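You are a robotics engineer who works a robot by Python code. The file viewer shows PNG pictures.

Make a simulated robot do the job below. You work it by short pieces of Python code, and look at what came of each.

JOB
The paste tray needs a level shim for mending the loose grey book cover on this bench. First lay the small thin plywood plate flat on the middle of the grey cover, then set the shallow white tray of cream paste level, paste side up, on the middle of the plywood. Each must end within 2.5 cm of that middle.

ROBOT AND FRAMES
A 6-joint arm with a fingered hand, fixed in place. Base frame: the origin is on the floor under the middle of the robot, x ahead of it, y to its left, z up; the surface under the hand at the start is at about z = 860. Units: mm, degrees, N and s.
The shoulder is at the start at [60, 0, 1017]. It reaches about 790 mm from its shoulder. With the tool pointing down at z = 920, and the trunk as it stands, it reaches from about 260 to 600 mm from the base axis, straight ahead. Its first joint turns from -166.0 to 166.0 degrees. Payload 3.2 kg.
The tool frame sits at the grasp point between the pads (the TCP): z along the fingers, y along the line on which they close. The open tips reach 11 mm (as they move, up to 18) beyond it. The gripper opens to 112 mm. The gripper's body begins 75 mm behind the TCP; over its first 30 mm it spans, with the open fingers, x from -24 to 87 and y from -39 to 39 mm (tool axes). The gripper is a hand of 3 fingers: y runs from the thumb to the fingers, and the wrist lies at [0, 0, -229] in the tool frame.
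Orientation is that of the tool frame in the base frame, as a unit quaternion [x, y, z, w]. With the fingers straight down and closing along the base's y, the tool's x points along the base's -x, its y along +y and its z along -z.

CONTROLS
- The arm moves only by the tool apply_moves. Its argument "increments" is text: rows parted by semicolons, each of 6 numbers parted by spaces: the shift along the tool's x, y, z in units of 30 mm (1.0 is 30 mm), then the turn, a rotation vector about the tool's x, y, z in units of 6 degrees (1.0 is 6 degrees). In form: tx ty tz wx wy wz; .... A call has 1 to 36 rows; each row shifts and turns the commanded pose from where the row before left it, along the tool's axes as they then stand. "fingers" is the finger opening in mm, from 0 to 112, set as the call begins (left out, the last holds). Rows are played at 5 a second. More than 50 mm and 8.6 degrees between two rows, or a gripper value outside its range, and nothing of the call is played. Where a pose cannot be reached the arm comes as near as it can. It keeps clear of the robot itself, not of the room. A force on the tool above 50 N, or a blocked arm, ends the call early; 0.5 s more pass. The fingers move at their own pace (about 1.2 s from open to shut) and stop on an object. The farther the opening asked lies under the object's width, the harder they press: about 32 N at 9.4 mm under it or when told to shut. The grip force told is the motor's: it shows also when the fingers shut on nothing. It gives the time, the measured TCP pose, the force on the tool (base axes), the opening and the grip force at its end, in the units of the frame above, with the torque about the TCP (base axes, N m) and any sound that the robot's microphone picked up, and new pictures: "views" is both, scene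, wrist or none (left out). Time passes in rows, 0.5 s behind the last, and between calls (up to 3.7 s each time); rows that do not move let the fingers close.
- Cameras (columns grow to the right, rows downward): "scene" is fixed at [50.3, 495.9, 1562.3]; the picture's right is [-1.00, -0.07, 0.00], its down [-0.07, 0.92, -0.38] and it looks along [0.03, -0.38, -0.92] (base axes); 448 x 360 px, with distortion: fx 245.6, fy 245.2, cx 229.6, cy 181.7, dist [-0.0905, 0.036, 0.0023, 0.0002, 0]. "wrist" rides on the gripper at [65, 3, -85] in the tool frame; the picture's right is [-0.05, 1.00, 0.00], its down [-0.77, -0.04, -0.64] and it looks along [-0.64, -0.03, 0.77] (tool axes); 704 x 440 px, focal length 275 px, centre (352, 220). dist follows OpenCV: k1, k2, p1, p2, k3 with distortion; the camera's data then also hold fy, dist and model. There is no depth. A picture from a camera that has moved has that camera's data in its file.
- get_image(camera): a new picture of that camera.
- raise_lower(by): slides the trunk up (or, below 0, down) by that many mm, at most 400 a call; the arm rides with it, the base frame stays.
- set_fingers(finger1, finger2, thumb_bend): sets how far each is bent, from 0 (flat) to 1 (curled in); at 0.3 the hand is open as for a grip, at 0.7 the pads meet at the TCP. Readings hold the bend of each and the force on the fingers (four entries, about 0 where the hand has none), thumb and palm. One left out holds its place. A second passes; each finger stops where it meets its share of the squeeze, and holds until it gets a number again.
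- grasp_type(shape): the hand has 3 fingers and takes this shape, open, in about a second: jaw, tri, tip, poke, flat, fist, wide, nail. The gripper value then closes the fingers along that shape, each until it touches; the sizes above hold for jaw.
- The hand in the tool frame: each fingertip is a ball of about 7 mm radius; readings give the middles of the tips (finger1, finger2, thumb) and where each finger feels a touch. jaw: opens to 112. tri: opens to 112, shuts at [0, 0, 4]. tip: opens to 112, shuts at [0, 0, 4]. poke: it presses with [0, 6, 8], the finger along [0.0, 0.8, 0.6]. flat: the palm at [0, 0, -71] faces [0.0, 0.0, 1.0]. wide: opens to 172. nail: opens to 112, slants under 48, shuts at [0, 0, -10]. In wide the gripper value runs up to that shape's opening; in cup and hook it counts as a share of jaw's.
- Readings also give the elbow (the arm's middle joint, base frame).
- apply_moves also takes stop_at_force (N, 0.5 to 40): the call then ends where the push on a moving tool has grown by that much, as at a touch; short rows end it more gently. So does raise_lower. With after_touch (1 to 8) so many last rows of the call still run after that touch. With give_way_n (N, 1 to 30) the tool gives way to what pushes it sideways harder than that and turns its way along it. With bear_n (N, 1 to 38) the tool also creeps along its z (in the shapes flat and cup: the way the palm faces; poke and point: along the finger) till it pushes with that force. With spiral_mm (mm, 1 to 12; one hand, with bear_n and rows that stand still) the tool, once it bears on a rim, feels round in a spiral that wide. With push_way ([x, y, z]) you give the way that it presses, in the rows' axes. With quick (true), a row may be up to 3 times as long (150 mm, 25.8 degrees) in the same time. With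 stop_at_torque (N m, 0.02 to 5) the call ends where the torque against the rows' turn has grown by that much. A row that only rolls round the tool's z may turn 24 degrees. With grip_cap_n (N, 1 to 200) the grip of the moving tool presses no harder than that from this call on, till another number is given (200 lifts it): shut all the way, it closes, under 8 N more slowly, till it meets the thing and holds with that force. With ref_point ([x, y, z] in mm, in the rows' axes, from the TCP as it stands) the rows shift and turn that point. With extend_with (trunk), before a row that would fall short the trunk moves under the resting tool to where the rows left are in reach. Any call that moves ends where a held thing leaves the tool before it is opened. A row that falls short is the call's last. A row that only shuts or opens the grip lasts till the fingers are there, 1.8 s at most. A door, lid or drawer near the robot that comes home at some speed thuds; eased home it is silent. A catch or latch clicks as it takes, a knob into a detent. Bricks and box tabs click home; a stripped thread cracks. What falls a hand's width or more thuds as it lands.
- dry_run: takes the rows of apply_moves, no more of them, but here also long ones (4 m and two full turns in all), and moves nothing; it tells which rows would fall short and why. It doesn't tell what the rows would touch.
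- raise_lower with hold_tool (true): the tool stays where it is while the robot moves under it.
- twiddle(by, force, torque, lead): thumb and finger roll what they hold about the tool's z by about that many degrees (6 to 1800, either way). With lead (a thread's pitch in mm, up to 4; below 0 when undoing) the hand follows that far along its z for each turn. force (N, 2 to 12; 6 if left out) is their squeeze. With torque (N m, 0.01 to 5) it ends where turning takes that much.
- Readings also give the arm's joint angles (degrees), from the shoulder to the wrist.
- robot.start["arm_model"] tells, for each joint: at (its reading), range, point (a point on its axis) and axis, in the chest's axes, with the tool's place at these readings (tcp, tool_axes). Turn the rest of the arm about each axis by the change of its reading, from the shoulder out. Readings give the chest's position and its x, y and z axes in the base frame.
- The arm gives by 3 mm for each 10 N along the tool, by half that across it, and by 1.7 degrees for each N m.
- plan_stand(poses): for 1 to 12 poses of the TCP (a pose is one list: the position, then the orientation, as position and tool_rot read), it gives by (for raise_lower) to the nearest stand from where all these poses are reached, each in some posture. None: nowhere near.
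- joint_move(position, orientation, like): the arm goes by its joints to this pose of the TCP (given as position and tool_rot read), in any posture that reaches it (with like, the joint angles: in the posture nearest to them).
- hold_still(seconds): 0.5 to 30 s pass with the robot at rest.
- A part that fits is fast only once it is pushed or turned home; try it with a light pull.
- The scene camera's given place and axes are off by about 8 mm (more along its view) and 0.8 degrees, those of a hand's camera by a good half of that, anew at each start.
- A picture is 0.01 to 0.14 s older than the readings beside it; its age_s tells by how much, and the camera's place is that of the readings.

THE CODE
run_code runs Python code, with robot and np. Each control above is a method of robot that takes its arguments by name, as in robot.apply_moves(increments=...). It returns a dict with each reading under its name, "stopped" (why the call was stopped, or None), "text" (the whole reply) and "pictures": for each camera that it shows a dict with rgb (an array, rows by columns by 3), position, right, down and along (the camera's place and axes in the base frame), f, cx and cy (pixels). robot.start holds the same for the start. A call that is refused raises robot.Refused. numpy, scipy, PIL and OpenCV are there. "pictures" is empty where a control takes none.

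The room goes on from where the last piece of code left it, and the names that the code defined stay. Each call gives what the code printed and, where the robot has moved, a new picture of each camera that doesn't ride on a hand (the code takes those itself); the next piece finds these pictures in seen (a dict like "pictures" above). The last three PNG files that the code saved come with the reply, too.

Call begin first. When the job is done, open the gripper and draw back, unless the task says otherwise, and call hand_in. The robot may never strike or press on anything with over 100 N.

Request:
begin()

```text
The code runs in /workdir/runs/start0.
time: 0.0
position: [287.4, 283.9, 1100.6]
tool_rot: [0.0, 1.0, 0.0, 0.001]
wrist_force: [-0.2, 0.6, -0.7]
wrist_torque: [0.02, 0.0, 0.05]
opening: 112.0
grasp_force: 0.0
shape: jaw
bend: [0.3, 0.3, 0.3]
finger forces: [0.0, 0.0, 0.0, 0.0, 0.0, 0.1]
fingertips: [[9.4, 62.5, 5.4], [-9.7, 61.8, 5.3], [-0.4, -62.3, 3.7]]
joint angles: [-51.2, 13.4, 0.0, 76.9, -35.0, 109.1, -73.9]
elbow: [124.3, 79.0, 1298.1]
trunk travel left (down, up): [-500.0, 90.0]
chest position: [0.1, -0.5, 1017.0]
chest axes: [[1.0, 0.0002, 0.0], [-0.0002, 1.0, -0.0001], [0.0, 0.0001, 1.0]]
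at 0 s; pictures: scene
```

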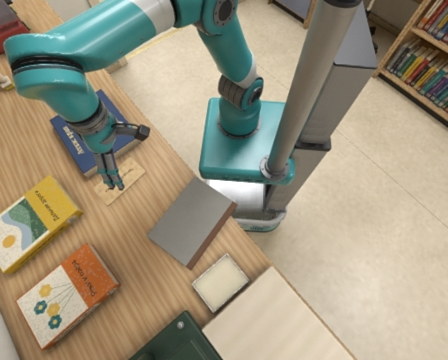

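```python
from PIL import Image
import cv2
print(robot.start.keys())
print(robot.start['arm_model'])
r=robot.get_image(camera='wrist')
print(r['text'])
w0=r['pictures']['wrist']
print({k:v for k,v in w0.items() if k!='rgb'})
Image.fromarray(w0['rgb']).resize((1408,880),Image.LANCZOS).save('w.png')
s0=robot.get_image(camera='scene')['pictures']['scene']
print({k:v for k,v in s0.items() if k!='rgb'})
Image.fromarray(s0['rgb']).resize((1344,1080),Image.LANCZOS).save('s.png')
```

```text
dict_keys(['stopped', 'text', 'time', 'position', 'tool_rot', 'wrist_force', 'wrist_torque', 'opening', 'grasp_force', 'shape', 'bend', 'finger forces', 'fingertips', 'joint angles', 'elbow', 'trunk travel left (down, up)', 'chest position', 'chest axes', 'pictures', 'arm_model'])
{'at': [-51.19, 13.41, 0.0, 76.88, -35.03, 109.05, -73.86], 'range': [[-164.0, 164.0], [-84.0, 118.0], [0.0, 0.0], [2.0, 147.0], [-164.0, 164.0], [-164.0, 164.0], [-172.0, 172.0]], 'point': [[60.0, -0.1, -152.2], [60.0, -0.1, 0.1], [72.9, 15.9, 86.4], [123.7, 79.0, 279.9], [176.2, 144.2, 313.4], [287.6, 282.6, 312.5], [287.5, 282.7, 242.5]], 'axis': [[0.0, 0.0001, -1.0], [-0.7792, 0.6268, 0.0001], [0.0, 0.0, 0.0], [-0.7792, 0.6268, 0.0001], [0.6268, 0.7792, -0.005], [-0.2406, 0.8323, -0.4995], [-0.0003, 0.0008, -1.0]], 'slides': [False, False, False, False, False, False, False], 'tcp': [287.5, 282.8, 83.8], 'tool_axes': [[-1.0, 0.0004, 0.0003], [0.0004, 1.0, 0.0008], [-0.0003, 0.0008, -1.0]]}
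taken
{'position': array([ 222.8,  285.8, 1186.1]), 'right': array([4.670e-02, 9.989e-01, 4.000e-04]), 'down': array([ 0.7709, -0.0363,  0.6359]), 'along': array([ 0.6352, -0.0294, -0.7717]), 'f': 274.9, 'cx': 352.0, 'cy': 220.0, 'age_s': 0.039}
{'position': array([  50.3,  495.9, 1562.3]), 'right': array([-0.9973, -0.0739,  0.    ]), 'down': array([-0.0682,  0.9205, -0.3848]), 'along': array([ 0.0284, -0.3837, -0.923 ]), 'f': 245.6, 'cx': 229.6, 'cy': 181.7, 'fy': 245.2, 'dist': array([-0.0905,  0.036 ,  0.0023,  0.0002,  0.    ]), 'model': 'radial', 'age_s': 0.043}
at 0 s; pictures: w.png, s.png
```

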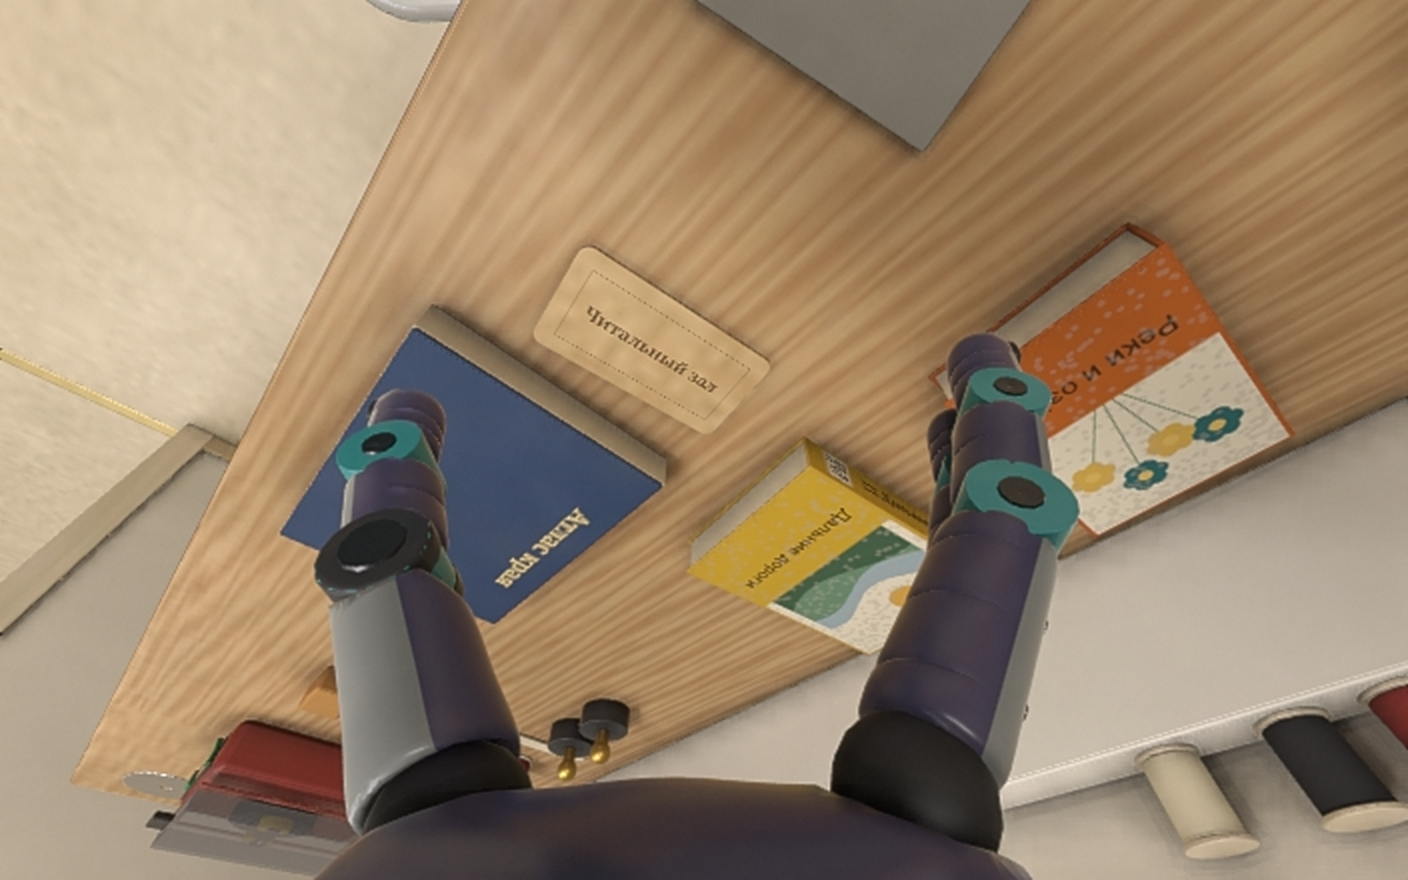

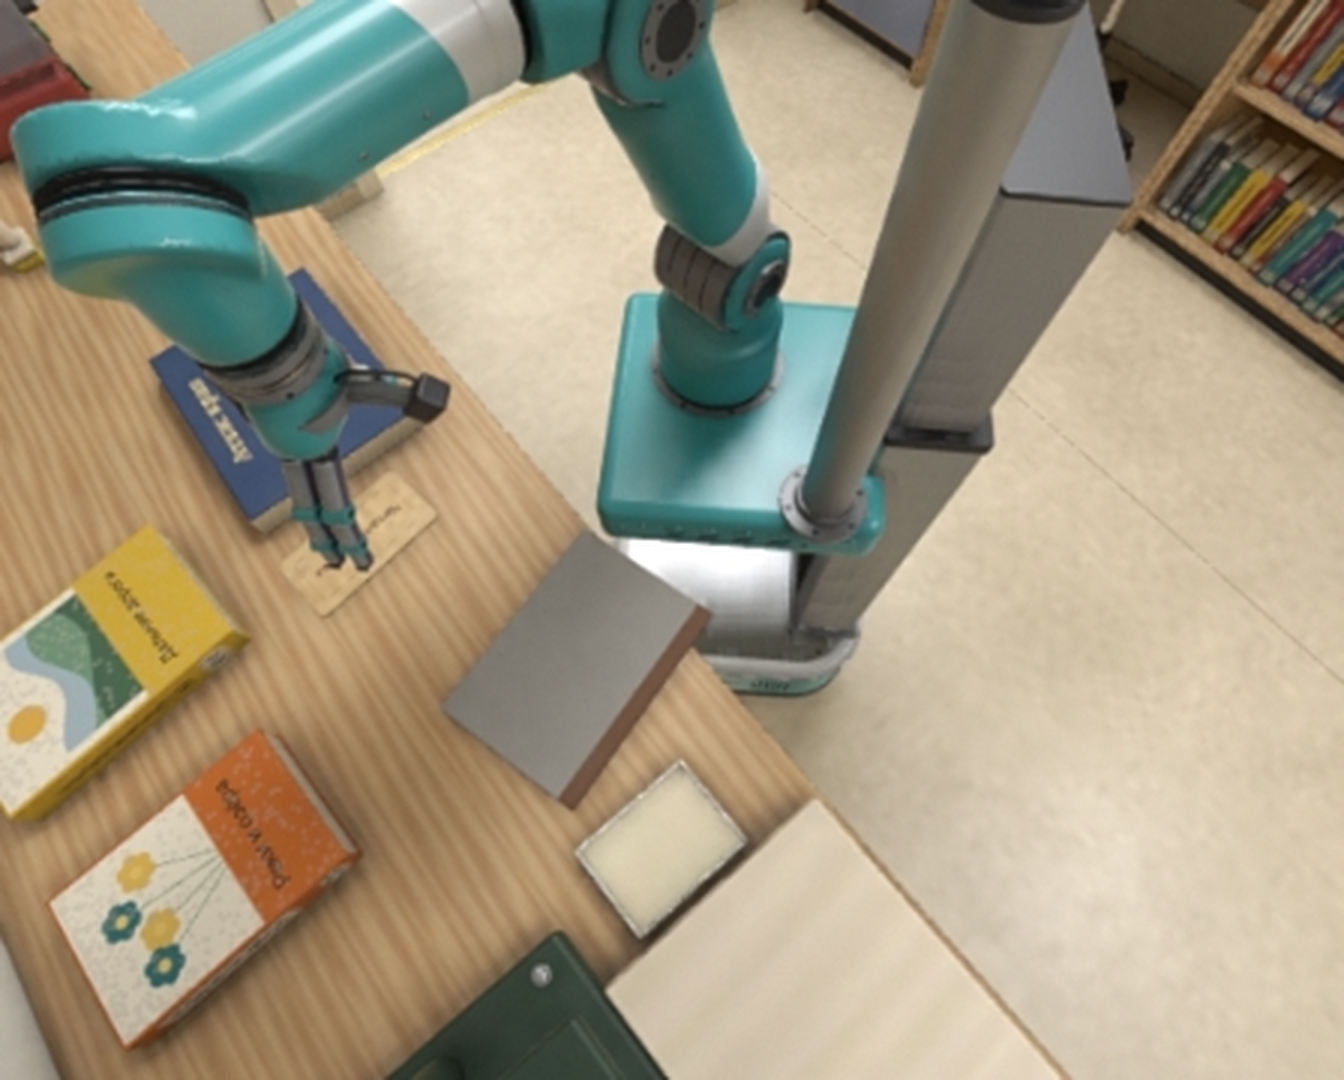

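```python
from scipy.spatial.transform import Rotation as Rot
np.set_printoptions(precision=1,suppress=True,linewidth=150)
def ray(c,u,v):
    if 'dist' in c:
        K=np.array([[c['f'],0,c['cx']],[0,c.get('fy',c['f']),c['cy']],[0,0,1]])
        x,y=cv2.undistortPoints(np.array([[[u,v]]],float),K,np.array(c['dist'],float))[0,0]
    else:
        x=(u-c['cx'])/c['f'];y=(v-c['cy'])/c['f']
    d=x*np.array(c['right'])+y*np.array(c['down'])+np.array(c['along'])
    return np.array(c['position'],float),d/np.linalg.norm(d)
def bp(c,u,v,z,s=1):
    o,d=ray(c,(u+.5)/s-.5,(v+.5)/s-.5); return o+d*(z-o[2])/d[2]
def proj(c,p):
    q=np.array(p,float)-c['position']; q=np.array([q@c['right'],q@c['down'],q@c['along']])
    if 'dist' in c:
        K=np.array([[c['f'],0,c['cx']],[0,c.get('fy',c['f']),c['cy']],[0,0,1]])
        return cv2.projectPoints(q[None],np.zeros(3),np.zeros(3),K,np.array(c['dist'],float))[0][0,0]
    return np.array([c['cx']+c['f']*q[0]/q[2],c['cy']+c['f']*q[1]/q[2]])
def tri(obs):
    A=np.zeros((3,3));b=np.zeros(3);rs=[]
    for c,u,v,s in obs:
        o,d=ray(c,(u+.5)/s-.5,(v+.5)/s-.5);M=np.eye(3)-np.outer(d,d);A+=M;b+=M@o;rs.append((M,o))
    p=np.linalg.solve(A,b);return p,[round(float(np.linalg.norm(M@(p-o))),1) for M,o in rs]
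print('ply w',[bp(w0,u,v,863,2) for u,v in [(586,241),(775,361),(712,438),(530,336)]])
print('ply s',[bp(s0,u,v,863,3) for u,v in [(390,470),(440,517),(325,617),(278,567)]])
print('cover s',[bp(s0,u,v,863,3) for u,v in [(586,531),(712,611),(573,809),(442,707)]])
print('cover w',bp(w0,922,151,863,2))
print('tray s',[bp(s0,u,v,880,3) for u,v in [(682,760),(748,843),(641,938),(575,853)]])
print('edge',[bp(s0,u,v,860,3) for u,v in [(320,212),(586,531),(700,655),(815,797)]],[bp(w0,u,v,860,2) for u,v in [(464,0),(238,450),(72,780)]])
print('blue',[bp(w0,u,v,860,2) for u,v in [(436,305),(667,459)]])
```

```text
ply w [array([334.1, 211.2, 863. ]), array([421. , 324.7, 863. ]), array([486.6, 279.3, 863. ]), array([394.3, 162.9, 863. ])]
ply s [array([405.4, 139. , 863. ]), array([337.7, 191.2, 863. ]), array([433.4, 309.4, 863. ]), array([498.7, 259.9, 863. ])]
cover s [array([180.7, 196.1, 863. ]), array([ 44.7, 273.2, 863. ]), array([158.1, 470. , 863. ]), array([295.3, 388.5, 863. ])]
cover w [295.2 398.2 863. ]
tray s [array([ 62.9, 420.9, 880. ]), array([  0.3, 487.3, 880. ]), array([ 85.8, 569.3, 880. ]), array([149.2, 506.9, 880. ])]
edge [array([ 601.5, -244.5,  860. ]), array([181.2, 194.9, 860. ]), array([ 53.5, 317.9, 860. ]), array([-60.4, 443.2, 860. ])] [array([222.1, 174.5, 860. ]), array([483.7, -90.2, 860. ]), array([1131.5, -746.2,  860. ])]
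blue [array([371.1, 107.3, 860. ]), array([508.8, 242.9, 860. ])]
at 0 s; pictures: none, as the robot has not moved
```

```python
last=robot.start
def upd(r):
    global last
    last=r; return r
def pose():
    return np.array(last['position'],float),Rot.from_quat(last['tool_rot'])
def Rdown(yaw,tilt=0,roll=0):
    # yaw: rotation about base z from the start orientation; tilt about tool y ; roll about tool x
    return Rot.from_euler('z',yaw,degrees=True)*Rot.from_quat([0,1,0,0])*Rot.from_euler('y',tilt,degrees=True)*Rot.from_euler('x',roll,degrees=True)
def rows_to(p1,R1,step=20,astep=5,start=None,n=None):
    p0,R0=start if start is not None else pose()
    p1=np.array(p1,float)
    rv=(R0.inv()*R1).as_rotvec()
    if n is None: n=int(max(1,np.ceil(np.linalg.norm(p1-p0)/step),np.ceil(np.degrees(np.linalg.norm(rv))/astep)))
    rows=[];Rc=R0
    for i in range(n):
        t=Rc.inv().apply((p1-p0)/n)/30
        w=np.degrees(rv/n)/6
        rows.append(np.r_[t,w]);Rc=Rc*Rot.from_rotvec(rv/n)
    return rows
def fmt(rows): return '; '.join(' '.join('%.4f'%x for x in r) for r in rows)
def show(r):
    print('t',r['time'],'pos',r['position'],'F',r['wrist_force'],'T',r['wrist_torque'],'open',r['opening'],'grip',r['grasp_force'],'stopped',r['stopped'],'J',r['joint angles'])
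def goto(p1,R1=None,step=20,astep=5,quiet=False,**kw):
    if R1 is None: R1=pose()[1]
    rows=rows_to(p1,R1,step,astep)
    while rows:
        r=upd(robot.apply_moves(increments=fmt(rows[:36]),**kw)); rows=rows[36:]
        if r['stopped']: break
    if not quiet:
        show(r); print('   err',np.array(r['position'])-p1,'ang %.1f'%np.degrees((R1.inv()*pose()[1]).magnitude()))
    return r
def dry(p1,R1,start=None):
    print(robot.dry_run(increments=fmt(rows_to(p1,R1,60,12,start=start)))['text'])
def snap(name='w.png',s=2):
    c=robot.get_image(camera='wrist')['pictures']['wrist']
    Image.fromarray(c['rgb']).resize((704*s,440*s),Image.LANCZOS).save(name); return c
def snaps(name='s.png',s=3):
    c=robot.get_image(camera='scene')['pictures']['scene']
    Image.fromarray(c['rgb']).resize((448*s,360*s),Image.LANCZOS).save(name); return c
for t in (25,-25):
    R=Rdown(45,t); print(t,R.apply([-0.64,-0.03,0.77]),R.apply([0,0,1]))
dry([380,260,1020],Rdown(52,0))
```

```text
25 [ 0.2  0.2 -1. ] [-0.3 -0.3 -0.9]
-25 [ 0.7  0.6 -0.4] [ 0.3  0.3 -0.9]
every row is in reach
fingertips at the last pose, as now bent (base frame): [[325.0, 289.0, 1015.0], [337.0, 305.0, 1015.0], [430.0, 220.0, 1016.0]]
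at 0 s; pictures: scene
```

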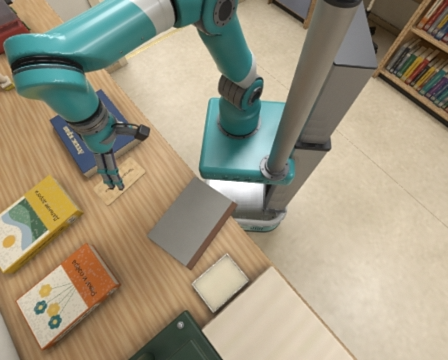

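```python
goto([400,235,1000],Rdown(52,0))
w1=snap('w1.png')
print(w1['position'])
s1=snaps()
```

```text
t 2.6 pos [398.3, 232.7, 1000.6] F [0.4, -0.3, -0.1] T [-0.01, -0.04, 0.01] open 112.0 grip 0.1 stopped None J [-34.4, 23.9, 0.0, 83.2, -25.0, 86.6, -132.9]
   err [-1.7 -2.3  0.6] ang 0.2
[ 355.4  182.  1086.5]
at 3 s; pictures: scene, w1.png, s.png
```

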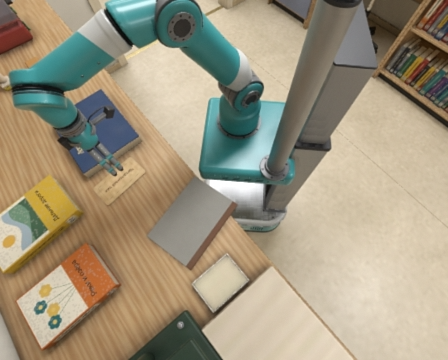

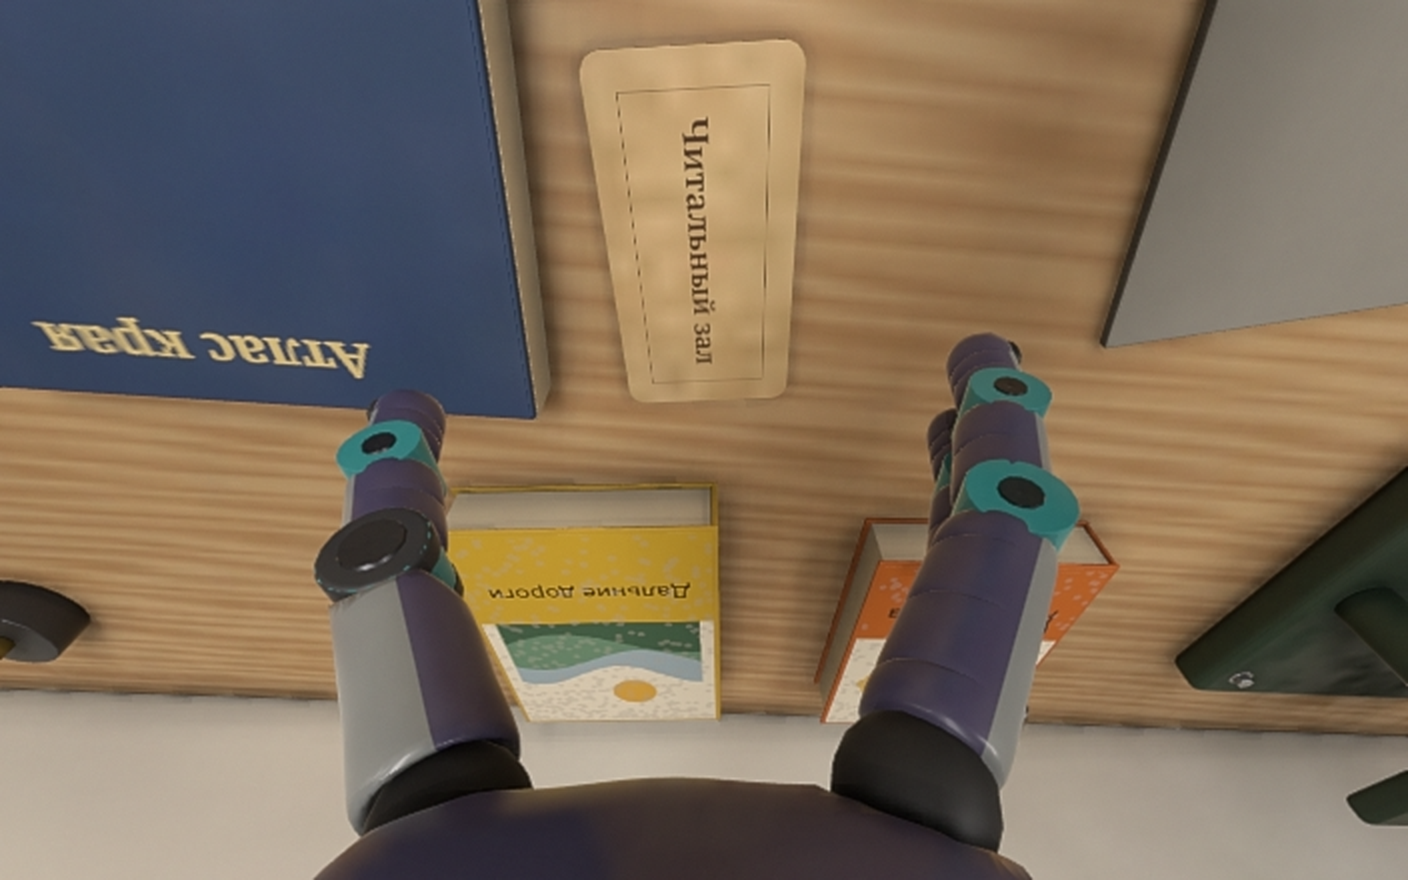

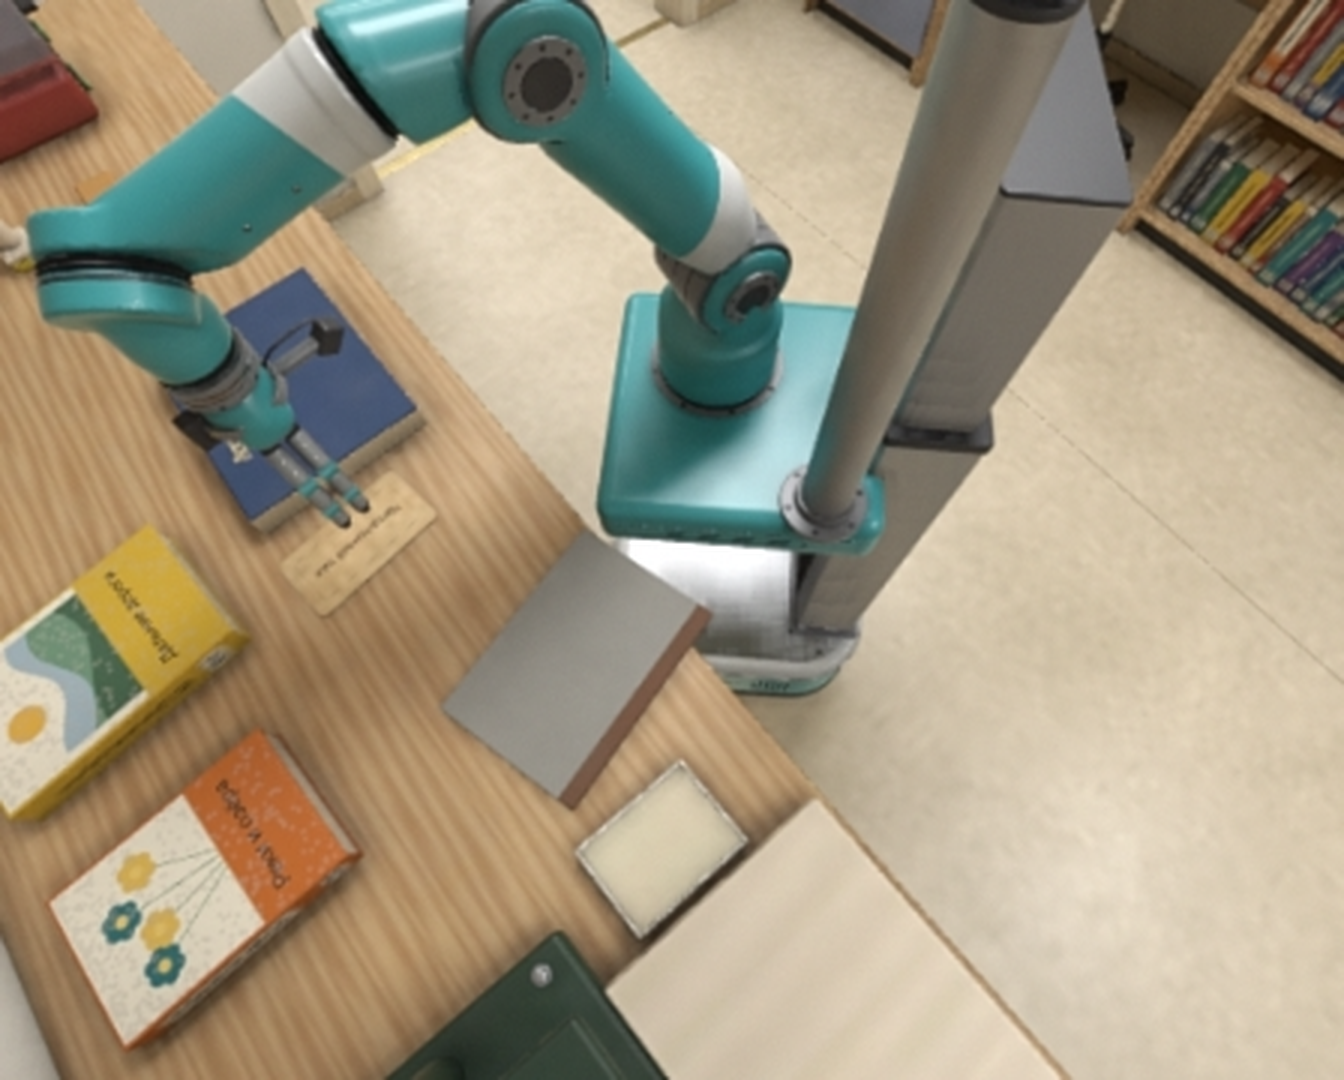

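```python
for a,b in [((592,270),(770,85)),((752,369),(762,378)),((705,419),(652,383)),((552,335),(616,93))]:
    print(tri([(w0,*a,2),(w1,*b,2)]))
print('cover corner',tri([(w0,922,151,2),(w1,1105,346,2)]))
print('blue',tri([(w0,663,484,2),(w1,535,417,2)]))
P=[bp(w1,u,v,863,2) for u,v in [(577,52),(807,37),(785,398),(631,404)]];print(P)
goto([250,380,1050],Rdown(52,15))
w2=snap('w2.png')
```

```text
(array([353. , 214.6, 866. ]), [3.4, 3.4])
(array([427.6, 309.8, 864.2]), [1.6, 1.6])
(array([467.2, 275.7, 867.6]), [2.1, 2.1])
(array([393.3, 182.1, 869.8]), [3.5, 3.5])
cover corner (array([297. , 399.8, 862.9]), [2.2, 2.2])
blue (array([502.4, 242.9, 897.2]), [1.6, 1.6])
[array([398.5, 168.1, 863. ]), array([338.2, 214.7, 863. ]), array([428. , 328.7, 863. ]), array([488.4, 281.2, 863. ])]
t 5.3 pos [250.2, 381.9, 1048.2] F [-0.9, 0.2, 0.1] T [0.0, 0.0, 0.0] open 112.0 grip 0.2 stopped None J [-62.0, 43.4, 0.0, 41.0, -53.6, 143.1, -135.8]
   err [ 0.2  1.9 -1.8] ang 0.1
at 5 s; pictures: scene, w2.png
```

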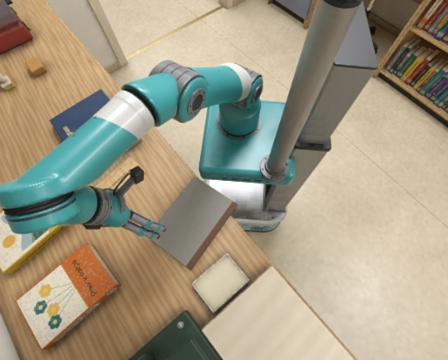

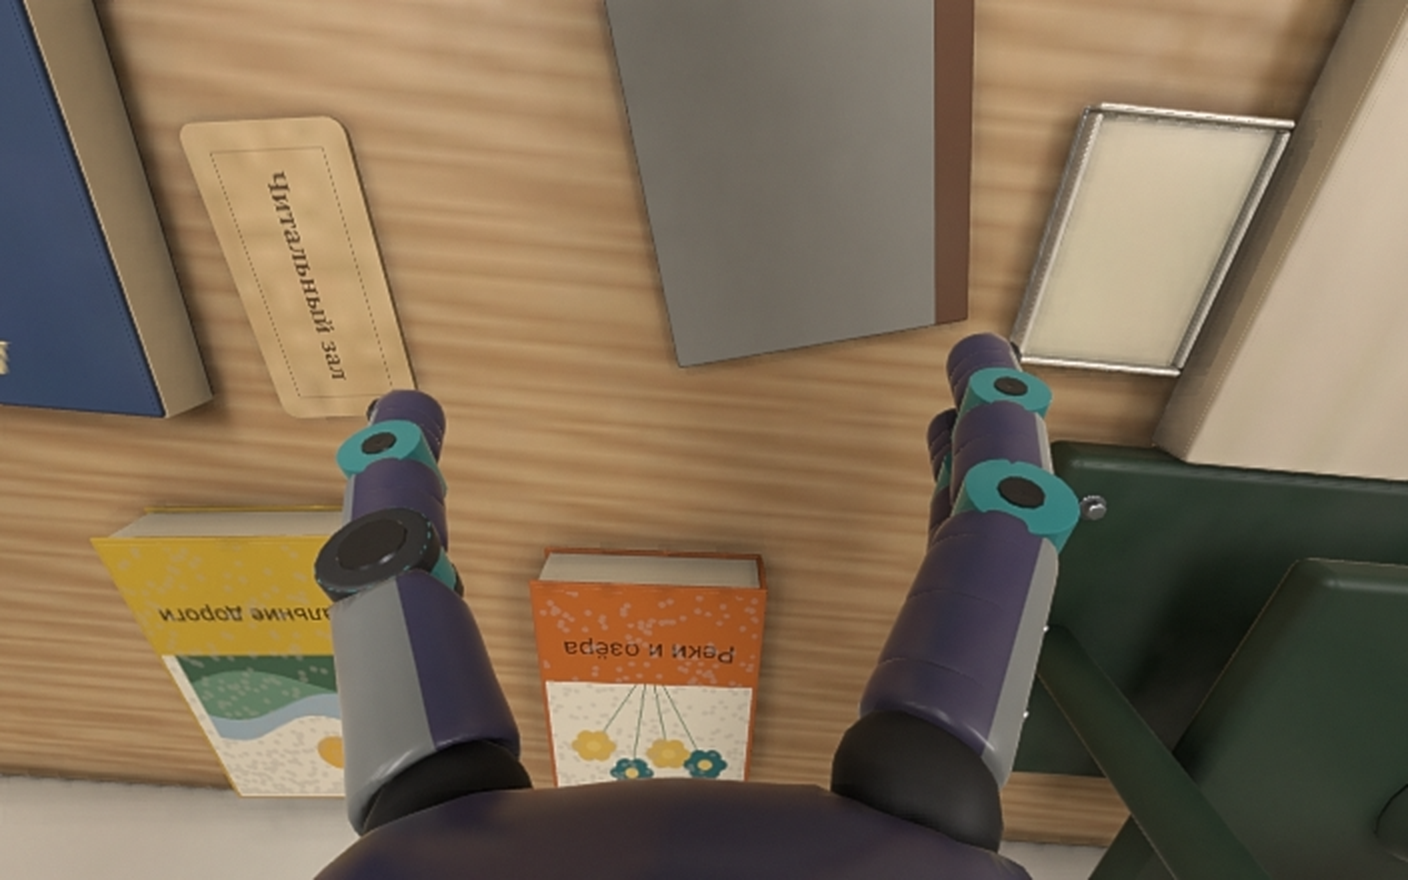

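```python
dry([140,350,1040],Rdown(52,12))
goto([140,350,1040],Rdown(52,12))
w3=snap('w3.png')
```

```text
every row is in reach
fingertips at the last pose, as now bent (base frame): [[85.0, 379.0, 1037.0], [97.0, 395.0, 1033.0], [190.0, 310.0, 1036.0]]
t 6.9 pos [140.2, 349.4, 1040.4] F [-0.2, -0.2, -0.5] T [-0.05, 0.0, -0.01] open 112.0 grip 0.0 stopped None J [-74.2, 21.4, 0.0, 79.4, -31.2, 110.1, -103.8]
   err [ 0.2 -0.6  0.4] ang 0.2
at 7 s; pictures: scene, w3.png
```

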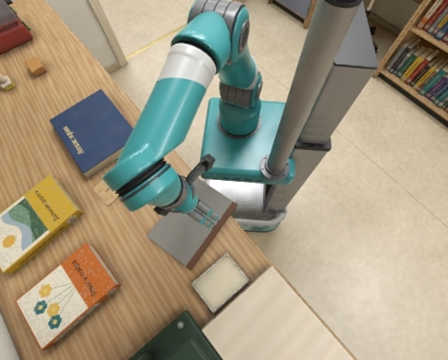

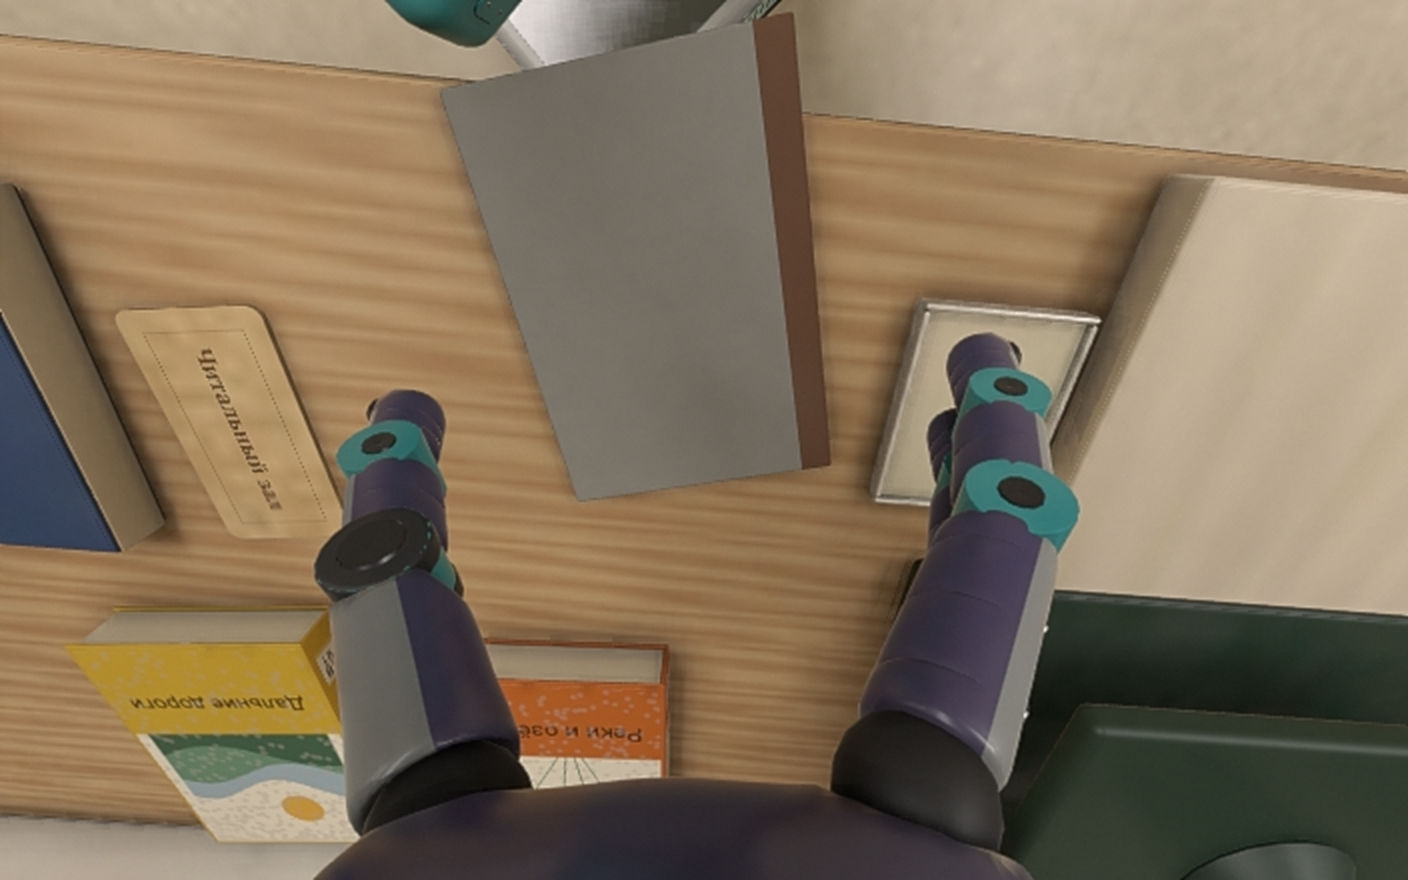

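```python
C=[bp(w3,u,v,863,2) for u,v in [(441,90),(793,12),(830,465),(579,500)]];print('cover',C,np.mean(C,0))
print(tri([(w3,579,500,2),(w2,680,366,2),(w1,1105,346,2),(w0,922,151,2)]))
print(tri([(w3,830,465,2),(w2,968,319,2)]))
print('tray',tri([(w3,922,298,2),(w2,1087,104,2)]),tri([(w3,1102,315,2),(w2,1296,122,2)]),tri([(w3,873,498,2),(w2,1012,361,2)]))
print('edge',[bp(w3,u,v,860,2) for u,v in [(0,36),(440,79),(810,114),(1400,171)]])
print('board',[bp(w3,u,v,860,2) for u,v in [(1170,176),(1100,320)]],[bp(w2,u,v,860,2) for u,v in [(1352,0),(1153,444)]])
dry([75,475,1000],Rdown(46,12))
```

```text
cover [array([180.4, 220.4, 863. ]), array([ 51. , 296.6, 863. ]), array([159.3, 479.3, 863. ]), array([287.5, 402.5, 863. ])] [169.6 349.7 863. ]
(array([295.3, 405. , 854.8]), [2.1, 1.8, 3.8, 4.2])
(array([160.9, 484.4, 854.2]), [0.1, 0.1])
tray (array([ 68.6, 435. , 848.8]), [0.8, 0.8]) (array([  3.5, 500.6, 854.9]), [0.1, 0.1]) (array([154.1, 520. , 854.5]), [0.4, 0.4])
edge [array([306.1,  86.9, 860. ]), array([178.2, 216.7, 860. ]), array([ 66., 330., 860.]), array([-121.6,  519.9,  860. ])]
board [array([-43.2, 455.5, 860. ]), array([  7.1, 499.1, 860. ])] [array([-23.8, 466.7, 860. ]), array([118.1, 611.7, 860. ])]
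every row is in reach
fingertips at the last pose, as now bent (base frame): [[24.0, 511.0, 997.0], [37.0, 525.0, 993.0], [121.0, 431.0, 996.0]]
at 7 s; pictures: scene
```

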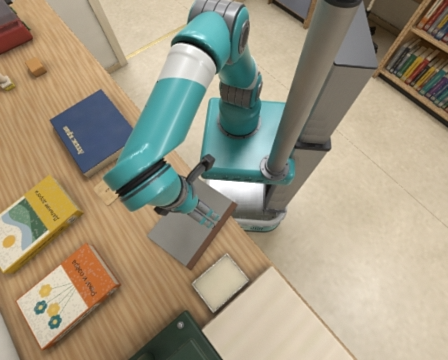

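```python
goto([65,470,1000],Rdown(46,3))
w4=snap('w4.png')
s4=snaps()
```

```text
t 8.9 pos [65.0, 469.2, 1001.4] F [0.2, -0.1, 0.5] T [-0.01, -0.02, 0.02] open 112.0 grip 0.0 stopped None J [-88.5, 39.4, 0.0, 57.0, -30.4, 103.5, -80.0]
   err [ 0.  -0.8  1.4] ang 0.1
at 9 s; pictures: scene, w4.png, s.png
```

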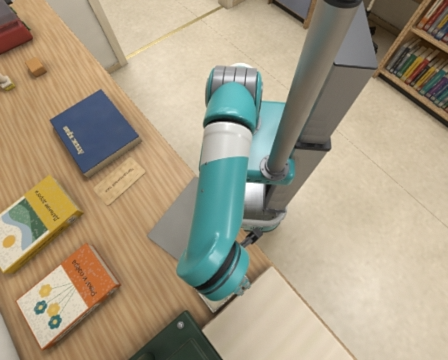

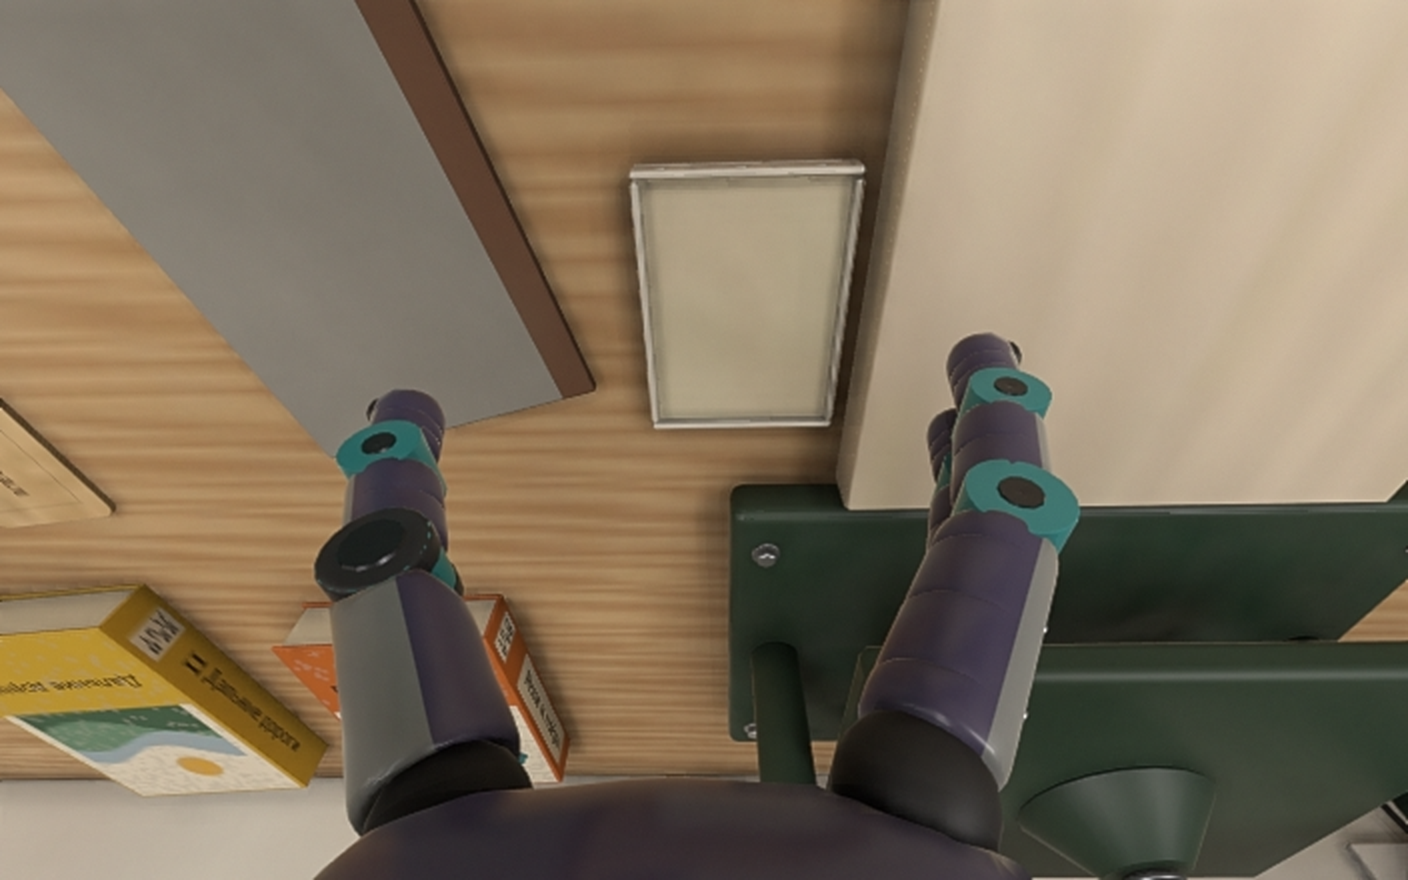

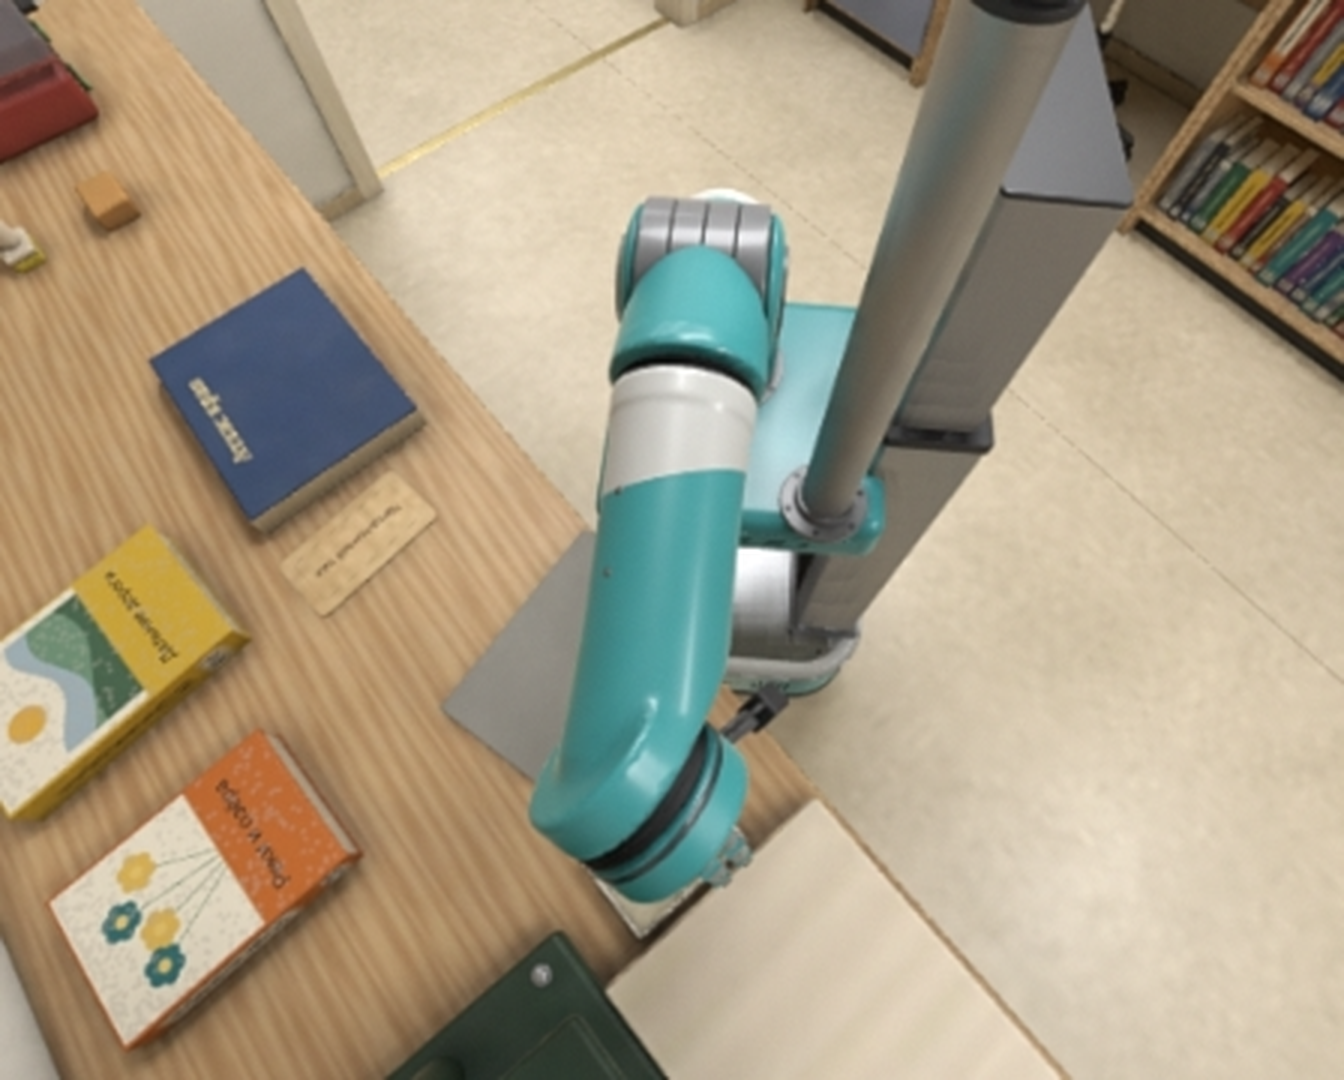

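```python
from scipy.optimize import least_squares
V=[w0,w1,w2,w3,w4]
pts={
'A':{0:(592,270),1:(770,85),2:(323,147),3:(249,330)},
'B':{0:(752,369),1:(762,378),3:(326,518)},
'C':{0:(705,419),1:(652,383),2:(304,399),3:(244,522)},
'D':{0:(552,335),1:(616,93),2:(210,153),3:(146,334)},
'cov1':{0:(922,151),1:(1105,346),2:(680,366),3:(579,500)},
'cov2':{2:(968,319),3:(830,465),4:(596,388)},
'cov3':{2:(936,323),3:(802,468),4:(564,398)},
'blue':{0:(663,484),1:(535,417),2:(164,417),3:(118,551)},
'y1':{0:(690,570),2:(91,540),3:(66,645)},
'y2':{0:(808,465),1:(717,527),3:(302,646),4:(103,629)},
'o1':{2:(531,582),4:(274,648)},
'o2':{0:(1167,243),1:(1119,565),2:(766,589),3:(668,684)},
'screw':{1:(1243,680),2:(1094,507),4:(765,555)},
'tr1':{2:(1087,110),3:(920,303),4:(630,175)},
'tr2':{2:(1296,124),3:(1102,317),4:(865,170)},
'tr3':{2:(1012,361),3:(873,498),4:(654,428)},
'tr4':{2:(1180,374),4:(831,426)},
}
def corr(c,x):
    M=np.c_[c['right'],c['down'],c['along']]
    U,_,Vt=np.linalg.svd(M);M=U@Vt
    M2=M@Rot.from_rotvec(np.radians(x[3:6])).as_matrix()
    d=dict(c);d['position']=np.array(c['position'])+M@x[:3];d['right'],d['down'],d['along']=M2.T
    d['f']=c['f']*(1+x[6]/100)
    return d
def solve(V,pts,fsig=0.3):
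    names=list(pts)
    P0=np.array([tri([(V[i],*uv,2) for i,uv in pts[n].items()])[0] for n in names])
    def res(z):
        x=z[:7];P=z[7:].reshape(-1,3);Vc=[corr(c,x) for c in V];r=[]
        for n,p in zip(names,P):
            for i,uv in pts[n].items(): r+=list((proj(Vc[i],p)-((np.array(uv)+.5)/2-.5))/0.6)
        return np.r_[r,x[:3]/4,x[3:6]/0.5,x[6]/fsig]
    s=least_squares(res,np.r_[np.zeros(7),P0.ravel()],loss='soft_l1')
    print('x',np.round(s.x[:7],2).tolist(),'rms',np.sqrt(np.mean(s.fun**2))*0.6,'rms0',np.sqrt(np.mean(res(np.r_[np.zeros(7),P0.ravel()])**2))*.6)
    for n,p in zip(names,s.x[7:].reshape(-1,3)): print(n,p)
    return s.x[:7]
X=solve(V,pts)
```

```text
x [1.67, -1.28, -15.91, -0.39, 0.28, -0.26, 0.04] rms 9.977224548947344 rms0 10.860380253123168
A [347.6 213.1 864.3]
B [423.8 311.2 866.5]
C [469.3 278.6 863.6]
D [391.6 179.  864.4]
cov1 [287.5 403.5 867.3]
cov2 [153.8 482.2 866.1]
cov3 [168.  473.1 867.2]
blue [508.6 243.8 893.9]
y1 [609.7 256.9 899. ]
y2 [491.2 356.1 896.4]
o1 [438.2 441.2 896.4]
o2 [331.7 536.6 897.4]
screw [226.9 694.3 798.7]
tr1 [ 65.1 432.2 865.8]
tr2 [  1.2 494.3 874.7]
tr3 [147.8 515.4 871.6]
tr4 [ 83.9 577.3 875.2]
at 9 s; pictures: none, as the robot has not moved
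```

```python
del pts['screw'][1]
for n in pts: print(n,tri([(V[i],*uv,2) for i,uv in pts[n].items()]))
X=solve(V,pts)
Vc=[corr(c,X) for c in V]
for n in pts: print(n,tri([(Vc[i],*uv,2) for i,uv in pts[n].items()]))
```

```text
A (array([353.7, 215. , 852.6]), [5.8, 4.5, 1.5, 2.6])
B (array([429.9, 311.8, 855.7]), [2.5, 3.9, 3.6])
C (array([473.9, 279.1, 853.1]), [4.8, 4.3, 3.1, 2.1])
D (array([397.3, 180.5, 853.3]), [6.0, 4.5, 1.9, 2.0])
cov1 (array([295.3, 405. , 854.8]), [4.2, 3.8, 1.8, 2.1])
cov2 (array([160.9, 484.8, 853.5]), [0.2, 0.2, 0.1])
cov3 (array([175. , 475.6, 854.9]), [0.5, 0.5, 1.0])
blue (array([511.7, 244.7, 884.2]), [3.9, 3.6, 2.3, 1.7])
y1 (array([626.6, 254.6, 878. ]), [0.7, 0.6, 0.6])
y2 (array([497.8, 356. , 884.1]), [6.4, 4.0, 2.0, 2.2])
o1 (array([442.8, 442.5, 883.9]), [0.4, 0.4])
o2 (array([340.8, 538.2, 882.9]), [3.5, 3.7, 2.0, 3.1])
screw (array([165.9, 608.7, 882.5]), [0.7, 0.7])
tr1 (array([ 72.2, 435.7, 853.6]), [0.7, 1.2, 1.4])
tr2 (array([  8.2, 498.2, 861.6]), [0.6, 2.1, 2.0])
tr3 (array([154.8, 517.8, 859.2]), [0.9, 1.5, 1.7])
tr4 (array([ 92.1, 579.7, 863.1]), [1.2, 1.2])
x [2.05, -1.58, -15.81, -0.41, 0.2, -0.26, 0.13] rms 0.6262448556289414 rms0 1.9355248438348704
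A [347.5 213.1 864.2]
B [423.7 311.1 866.3]
C [469.1 278.5 863.6]
D [391.4 179.  864.5]
cov1 [287.6 403.5 866.8]
cov2 [153.8 482.2 865.6]
cov3 [168.  473.1 866.7]
blue [508.3 243.7 894. ]
y1 [608.6 256.8 899.6]
y2 [491.  355.8 896.4]
o1 [437.9 441.  896.3]
o2 [331.9 536.4 896.9]
screw [158.1 606.9 894.5]
tr1 [ 65.  432.3 865.1]
tr2 [  1.1 494.5 873.9]
tr3 [147.8 515.5 871. ]
tr4 [ 84.  577.4 874.5]
A (array([347.6, 213. , 863.8]), [0.9, 0.3, 0.4, 1.0])
B (array([424. , 311.5, 865.5]), [1.8, 0.3, 2.0])
C (array([468.9, 278.3, 863.7]), [0.1, 0.5, 1.2, 1.3])
D (array([391.5, 178.7, 864.7]), [1.2, 0.4, 0.6, 0.4])
cov1 (array([287.7, 403.5, 866.8]), [0.1, 0.2, 0.3, 0.1])
cov2 (array([153.8, 482.3, 865.4]), [0.2, 1.0, 1.2])
cov3 (array([168. , 473.1, 866.8]), [0.2, 0.4, 0.2])
blue (array([507.8, 243.7, 894.4]), [1.0, 0.2, 0.6, 1.2])
y1 (array([605.3, 257.9, 901.4]), [1.7, 0.6, 1.7])
y2 (array([490.7, 355.4, 896.6]), [1.9, 0.6, 1.4, 0.7])
o1 (array([437.9, 441. , 896.3]), [0.3, 0.3])
o2 (array([332.1, 536.8, 896.5]), [0.4, 0.5, 1.5, 1.2])
screw (array([158.1, 606.9, 894.5]), [0.2, 0.2])
tr1 (array([ 64.8, 432.3, 865.3]), [0.6, 0.9, 0.4])
tr2 (array([  0.4, 494.4, 873.8]), [0.8, 1.7, 1.0])
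tr3 (array([147.5, 515.5, 871.2]), [0.7, 1.1, 0.6])
tr4 (array([ 83.9, 577.3, 874.6]), [0.4, 0.4])
at 9 s; pictures: none, as the robot has not moved
```

```python
def snap(name='w.png',s=2):
    c=robot.get_image(camera='wrist')['pictures']['wrist']
    Image.fromarray(c['rgb']).resize((704*s,440*s),Image.LANCZOS).save(name); return corr(c,X)
P=np.array([bp(Vc[1],u,v,864,2) for u,v in [(577,52),(807,37),(785,398),(631,404)]]);print(P,P.mean(0),[np.linalg.norm(P[i]-P[i-1]) for i in range(4)])
C=np.array([bp(Vc[3],u,v,866,2) for u,v in [(441,90),(793,12),(830,465),(579,500)]]);print('cover',C,np.mean(C,0),[np.linalg.norm(C[i]-C[i-1]) for i in range(4)])
T=np.array([bp(Vc[4],u,v,874,2) for u,v in [(629,171),(865,166),(831,428),(654,429)]]);print('tray',T,np.mean(T,0),[np.linalg.norm(T[i]-T[i-1]) for i in range(4)])
goto([230,350,1020],Rdown(52,0),quiet=True)
goto([408,245,950],Rdown(52,0))
Z='0 0 0 0 0 0'
def still(n=1,**kw): return upd(robot.apply_moves(increments='; '.join([Z]*n),**kw))
ims=[]
for sh in ['jaw','tip','nail']:
    r=upd(robot.grasp_type(shape=sh))
    for o in (90,74,45):
        r=still(2,fingers=o); print(sh,o,r['opening'],r['bend'],r['fingertips'])
        if o!=90: ims.append(robot.get_image(camera='wrist')['pictures']['wrist']['rgb'])
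Image.fromarray(np.vstack([np.hstack(ims[i:i+2]) for i in (0,2,4)])).save('shapes.png')
```

```text
[[392.8 161.8 864. ]
 [329.5 210.2 864. ]
 [423.  330.5 864. ]
 [486.8 281.  864. ]] [408.  245.9 864. ] [np.float64(151.82879230419297), np.float64(79.64950823313866), np.float64(152.37738693467455), np.float64(80.70324288225619)]
cover [[177.3 214.2 866. ]
 [ 43.  292.3 866. ]
 [154.2 483.  866. ]
 [288.2 403.9 866. ]] [165.7 348.3 866. ] [np.float64(219.646612693071), np.float64(155.42220168172432), np.float64(220.74224231467693), np.float64(155.54288125196064)]
tray [[ 62.4 430.9 874. ]
 [  0.6 493.5 874. ]
 [ 85.  579.1 874. ]
 [147.  514.9 874. ]] [ 73.8 504.6 874. ] [np.float64(119.29024898086408), np.float64(88.00366586270981), np.float64(120.29018721839614), np.float64(89.260349072975)]
t 14.1 pos [405.5, 245.6, 948.2] F [-0.7, 0.2, 0.0] T [-0.02, 0.01, 0.03] open 112.0 grip 0.1 stopped None J [-35.3, 29.3, 0.0, 86.2, -21.1, 76.1, -128.3]
   err [-2.5  0.6 -1.8] ang 0.3
jaw 90 87.5 [0.38, 0.38, 0.39] [[10.0, 51.8, 4.6], [-10.9, 51.4, 5.1], [0.0, -51.9, 3.9]]
jaw 74 71.9 [0.45, 0.45, 0.44] [[9.8, 41.7, 4.3], [-10.0, 41.8, 3.7], [-0.2, -44.7, 3.7]]
jaw 45 43.8 [0.55, 0.55, 0.54] [[11.4, 28.8, 3.5], [-10.9, 27.7, 4.1], [-0.8, -30.4, 3.3]]
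tip 90 83.5 [0.39, 0.39, 0.41] [[10.5, 50.3, 4.2], [-9.0, 50.9, 4.5], [0.0, -51.3, 3.5]]
tip 74 72.6 [0.44, 0.44, 0.44] [[10.3, 42.7, 5.5], [-9.9, 43.2, 5.2], [-0.7, -44.6, 4.0]]
tip 45 44.4 [0.54, 0.54, 0.54] [[9.9, 28.8, 3.8], [-9.8, 28.3, 4.1], [-0.2, -30.2, 2.7]]
nail 90 81.9 [0.42, 0.42, 0.41] [[10.1, 46.7, 5.2], [-9.4, 45.8, 4.8], [0.1, -45.4, 4.3]]
nail 74 73.3 [0.44, 0.44, 0.45] [[10.5, 43.0, 4.8], [-10.3, 43.3, 4.8], [-0.5, -44.8, 3.9]]
nail 45 42.1 [0.58, 0.58, 0.42] [[10.2, 29.0, -8.6], [-9.6, 28.4, -9.1], [-0.4, -29.7, -11.0]]
at 30 s; pictures: scene, shapes.png
```

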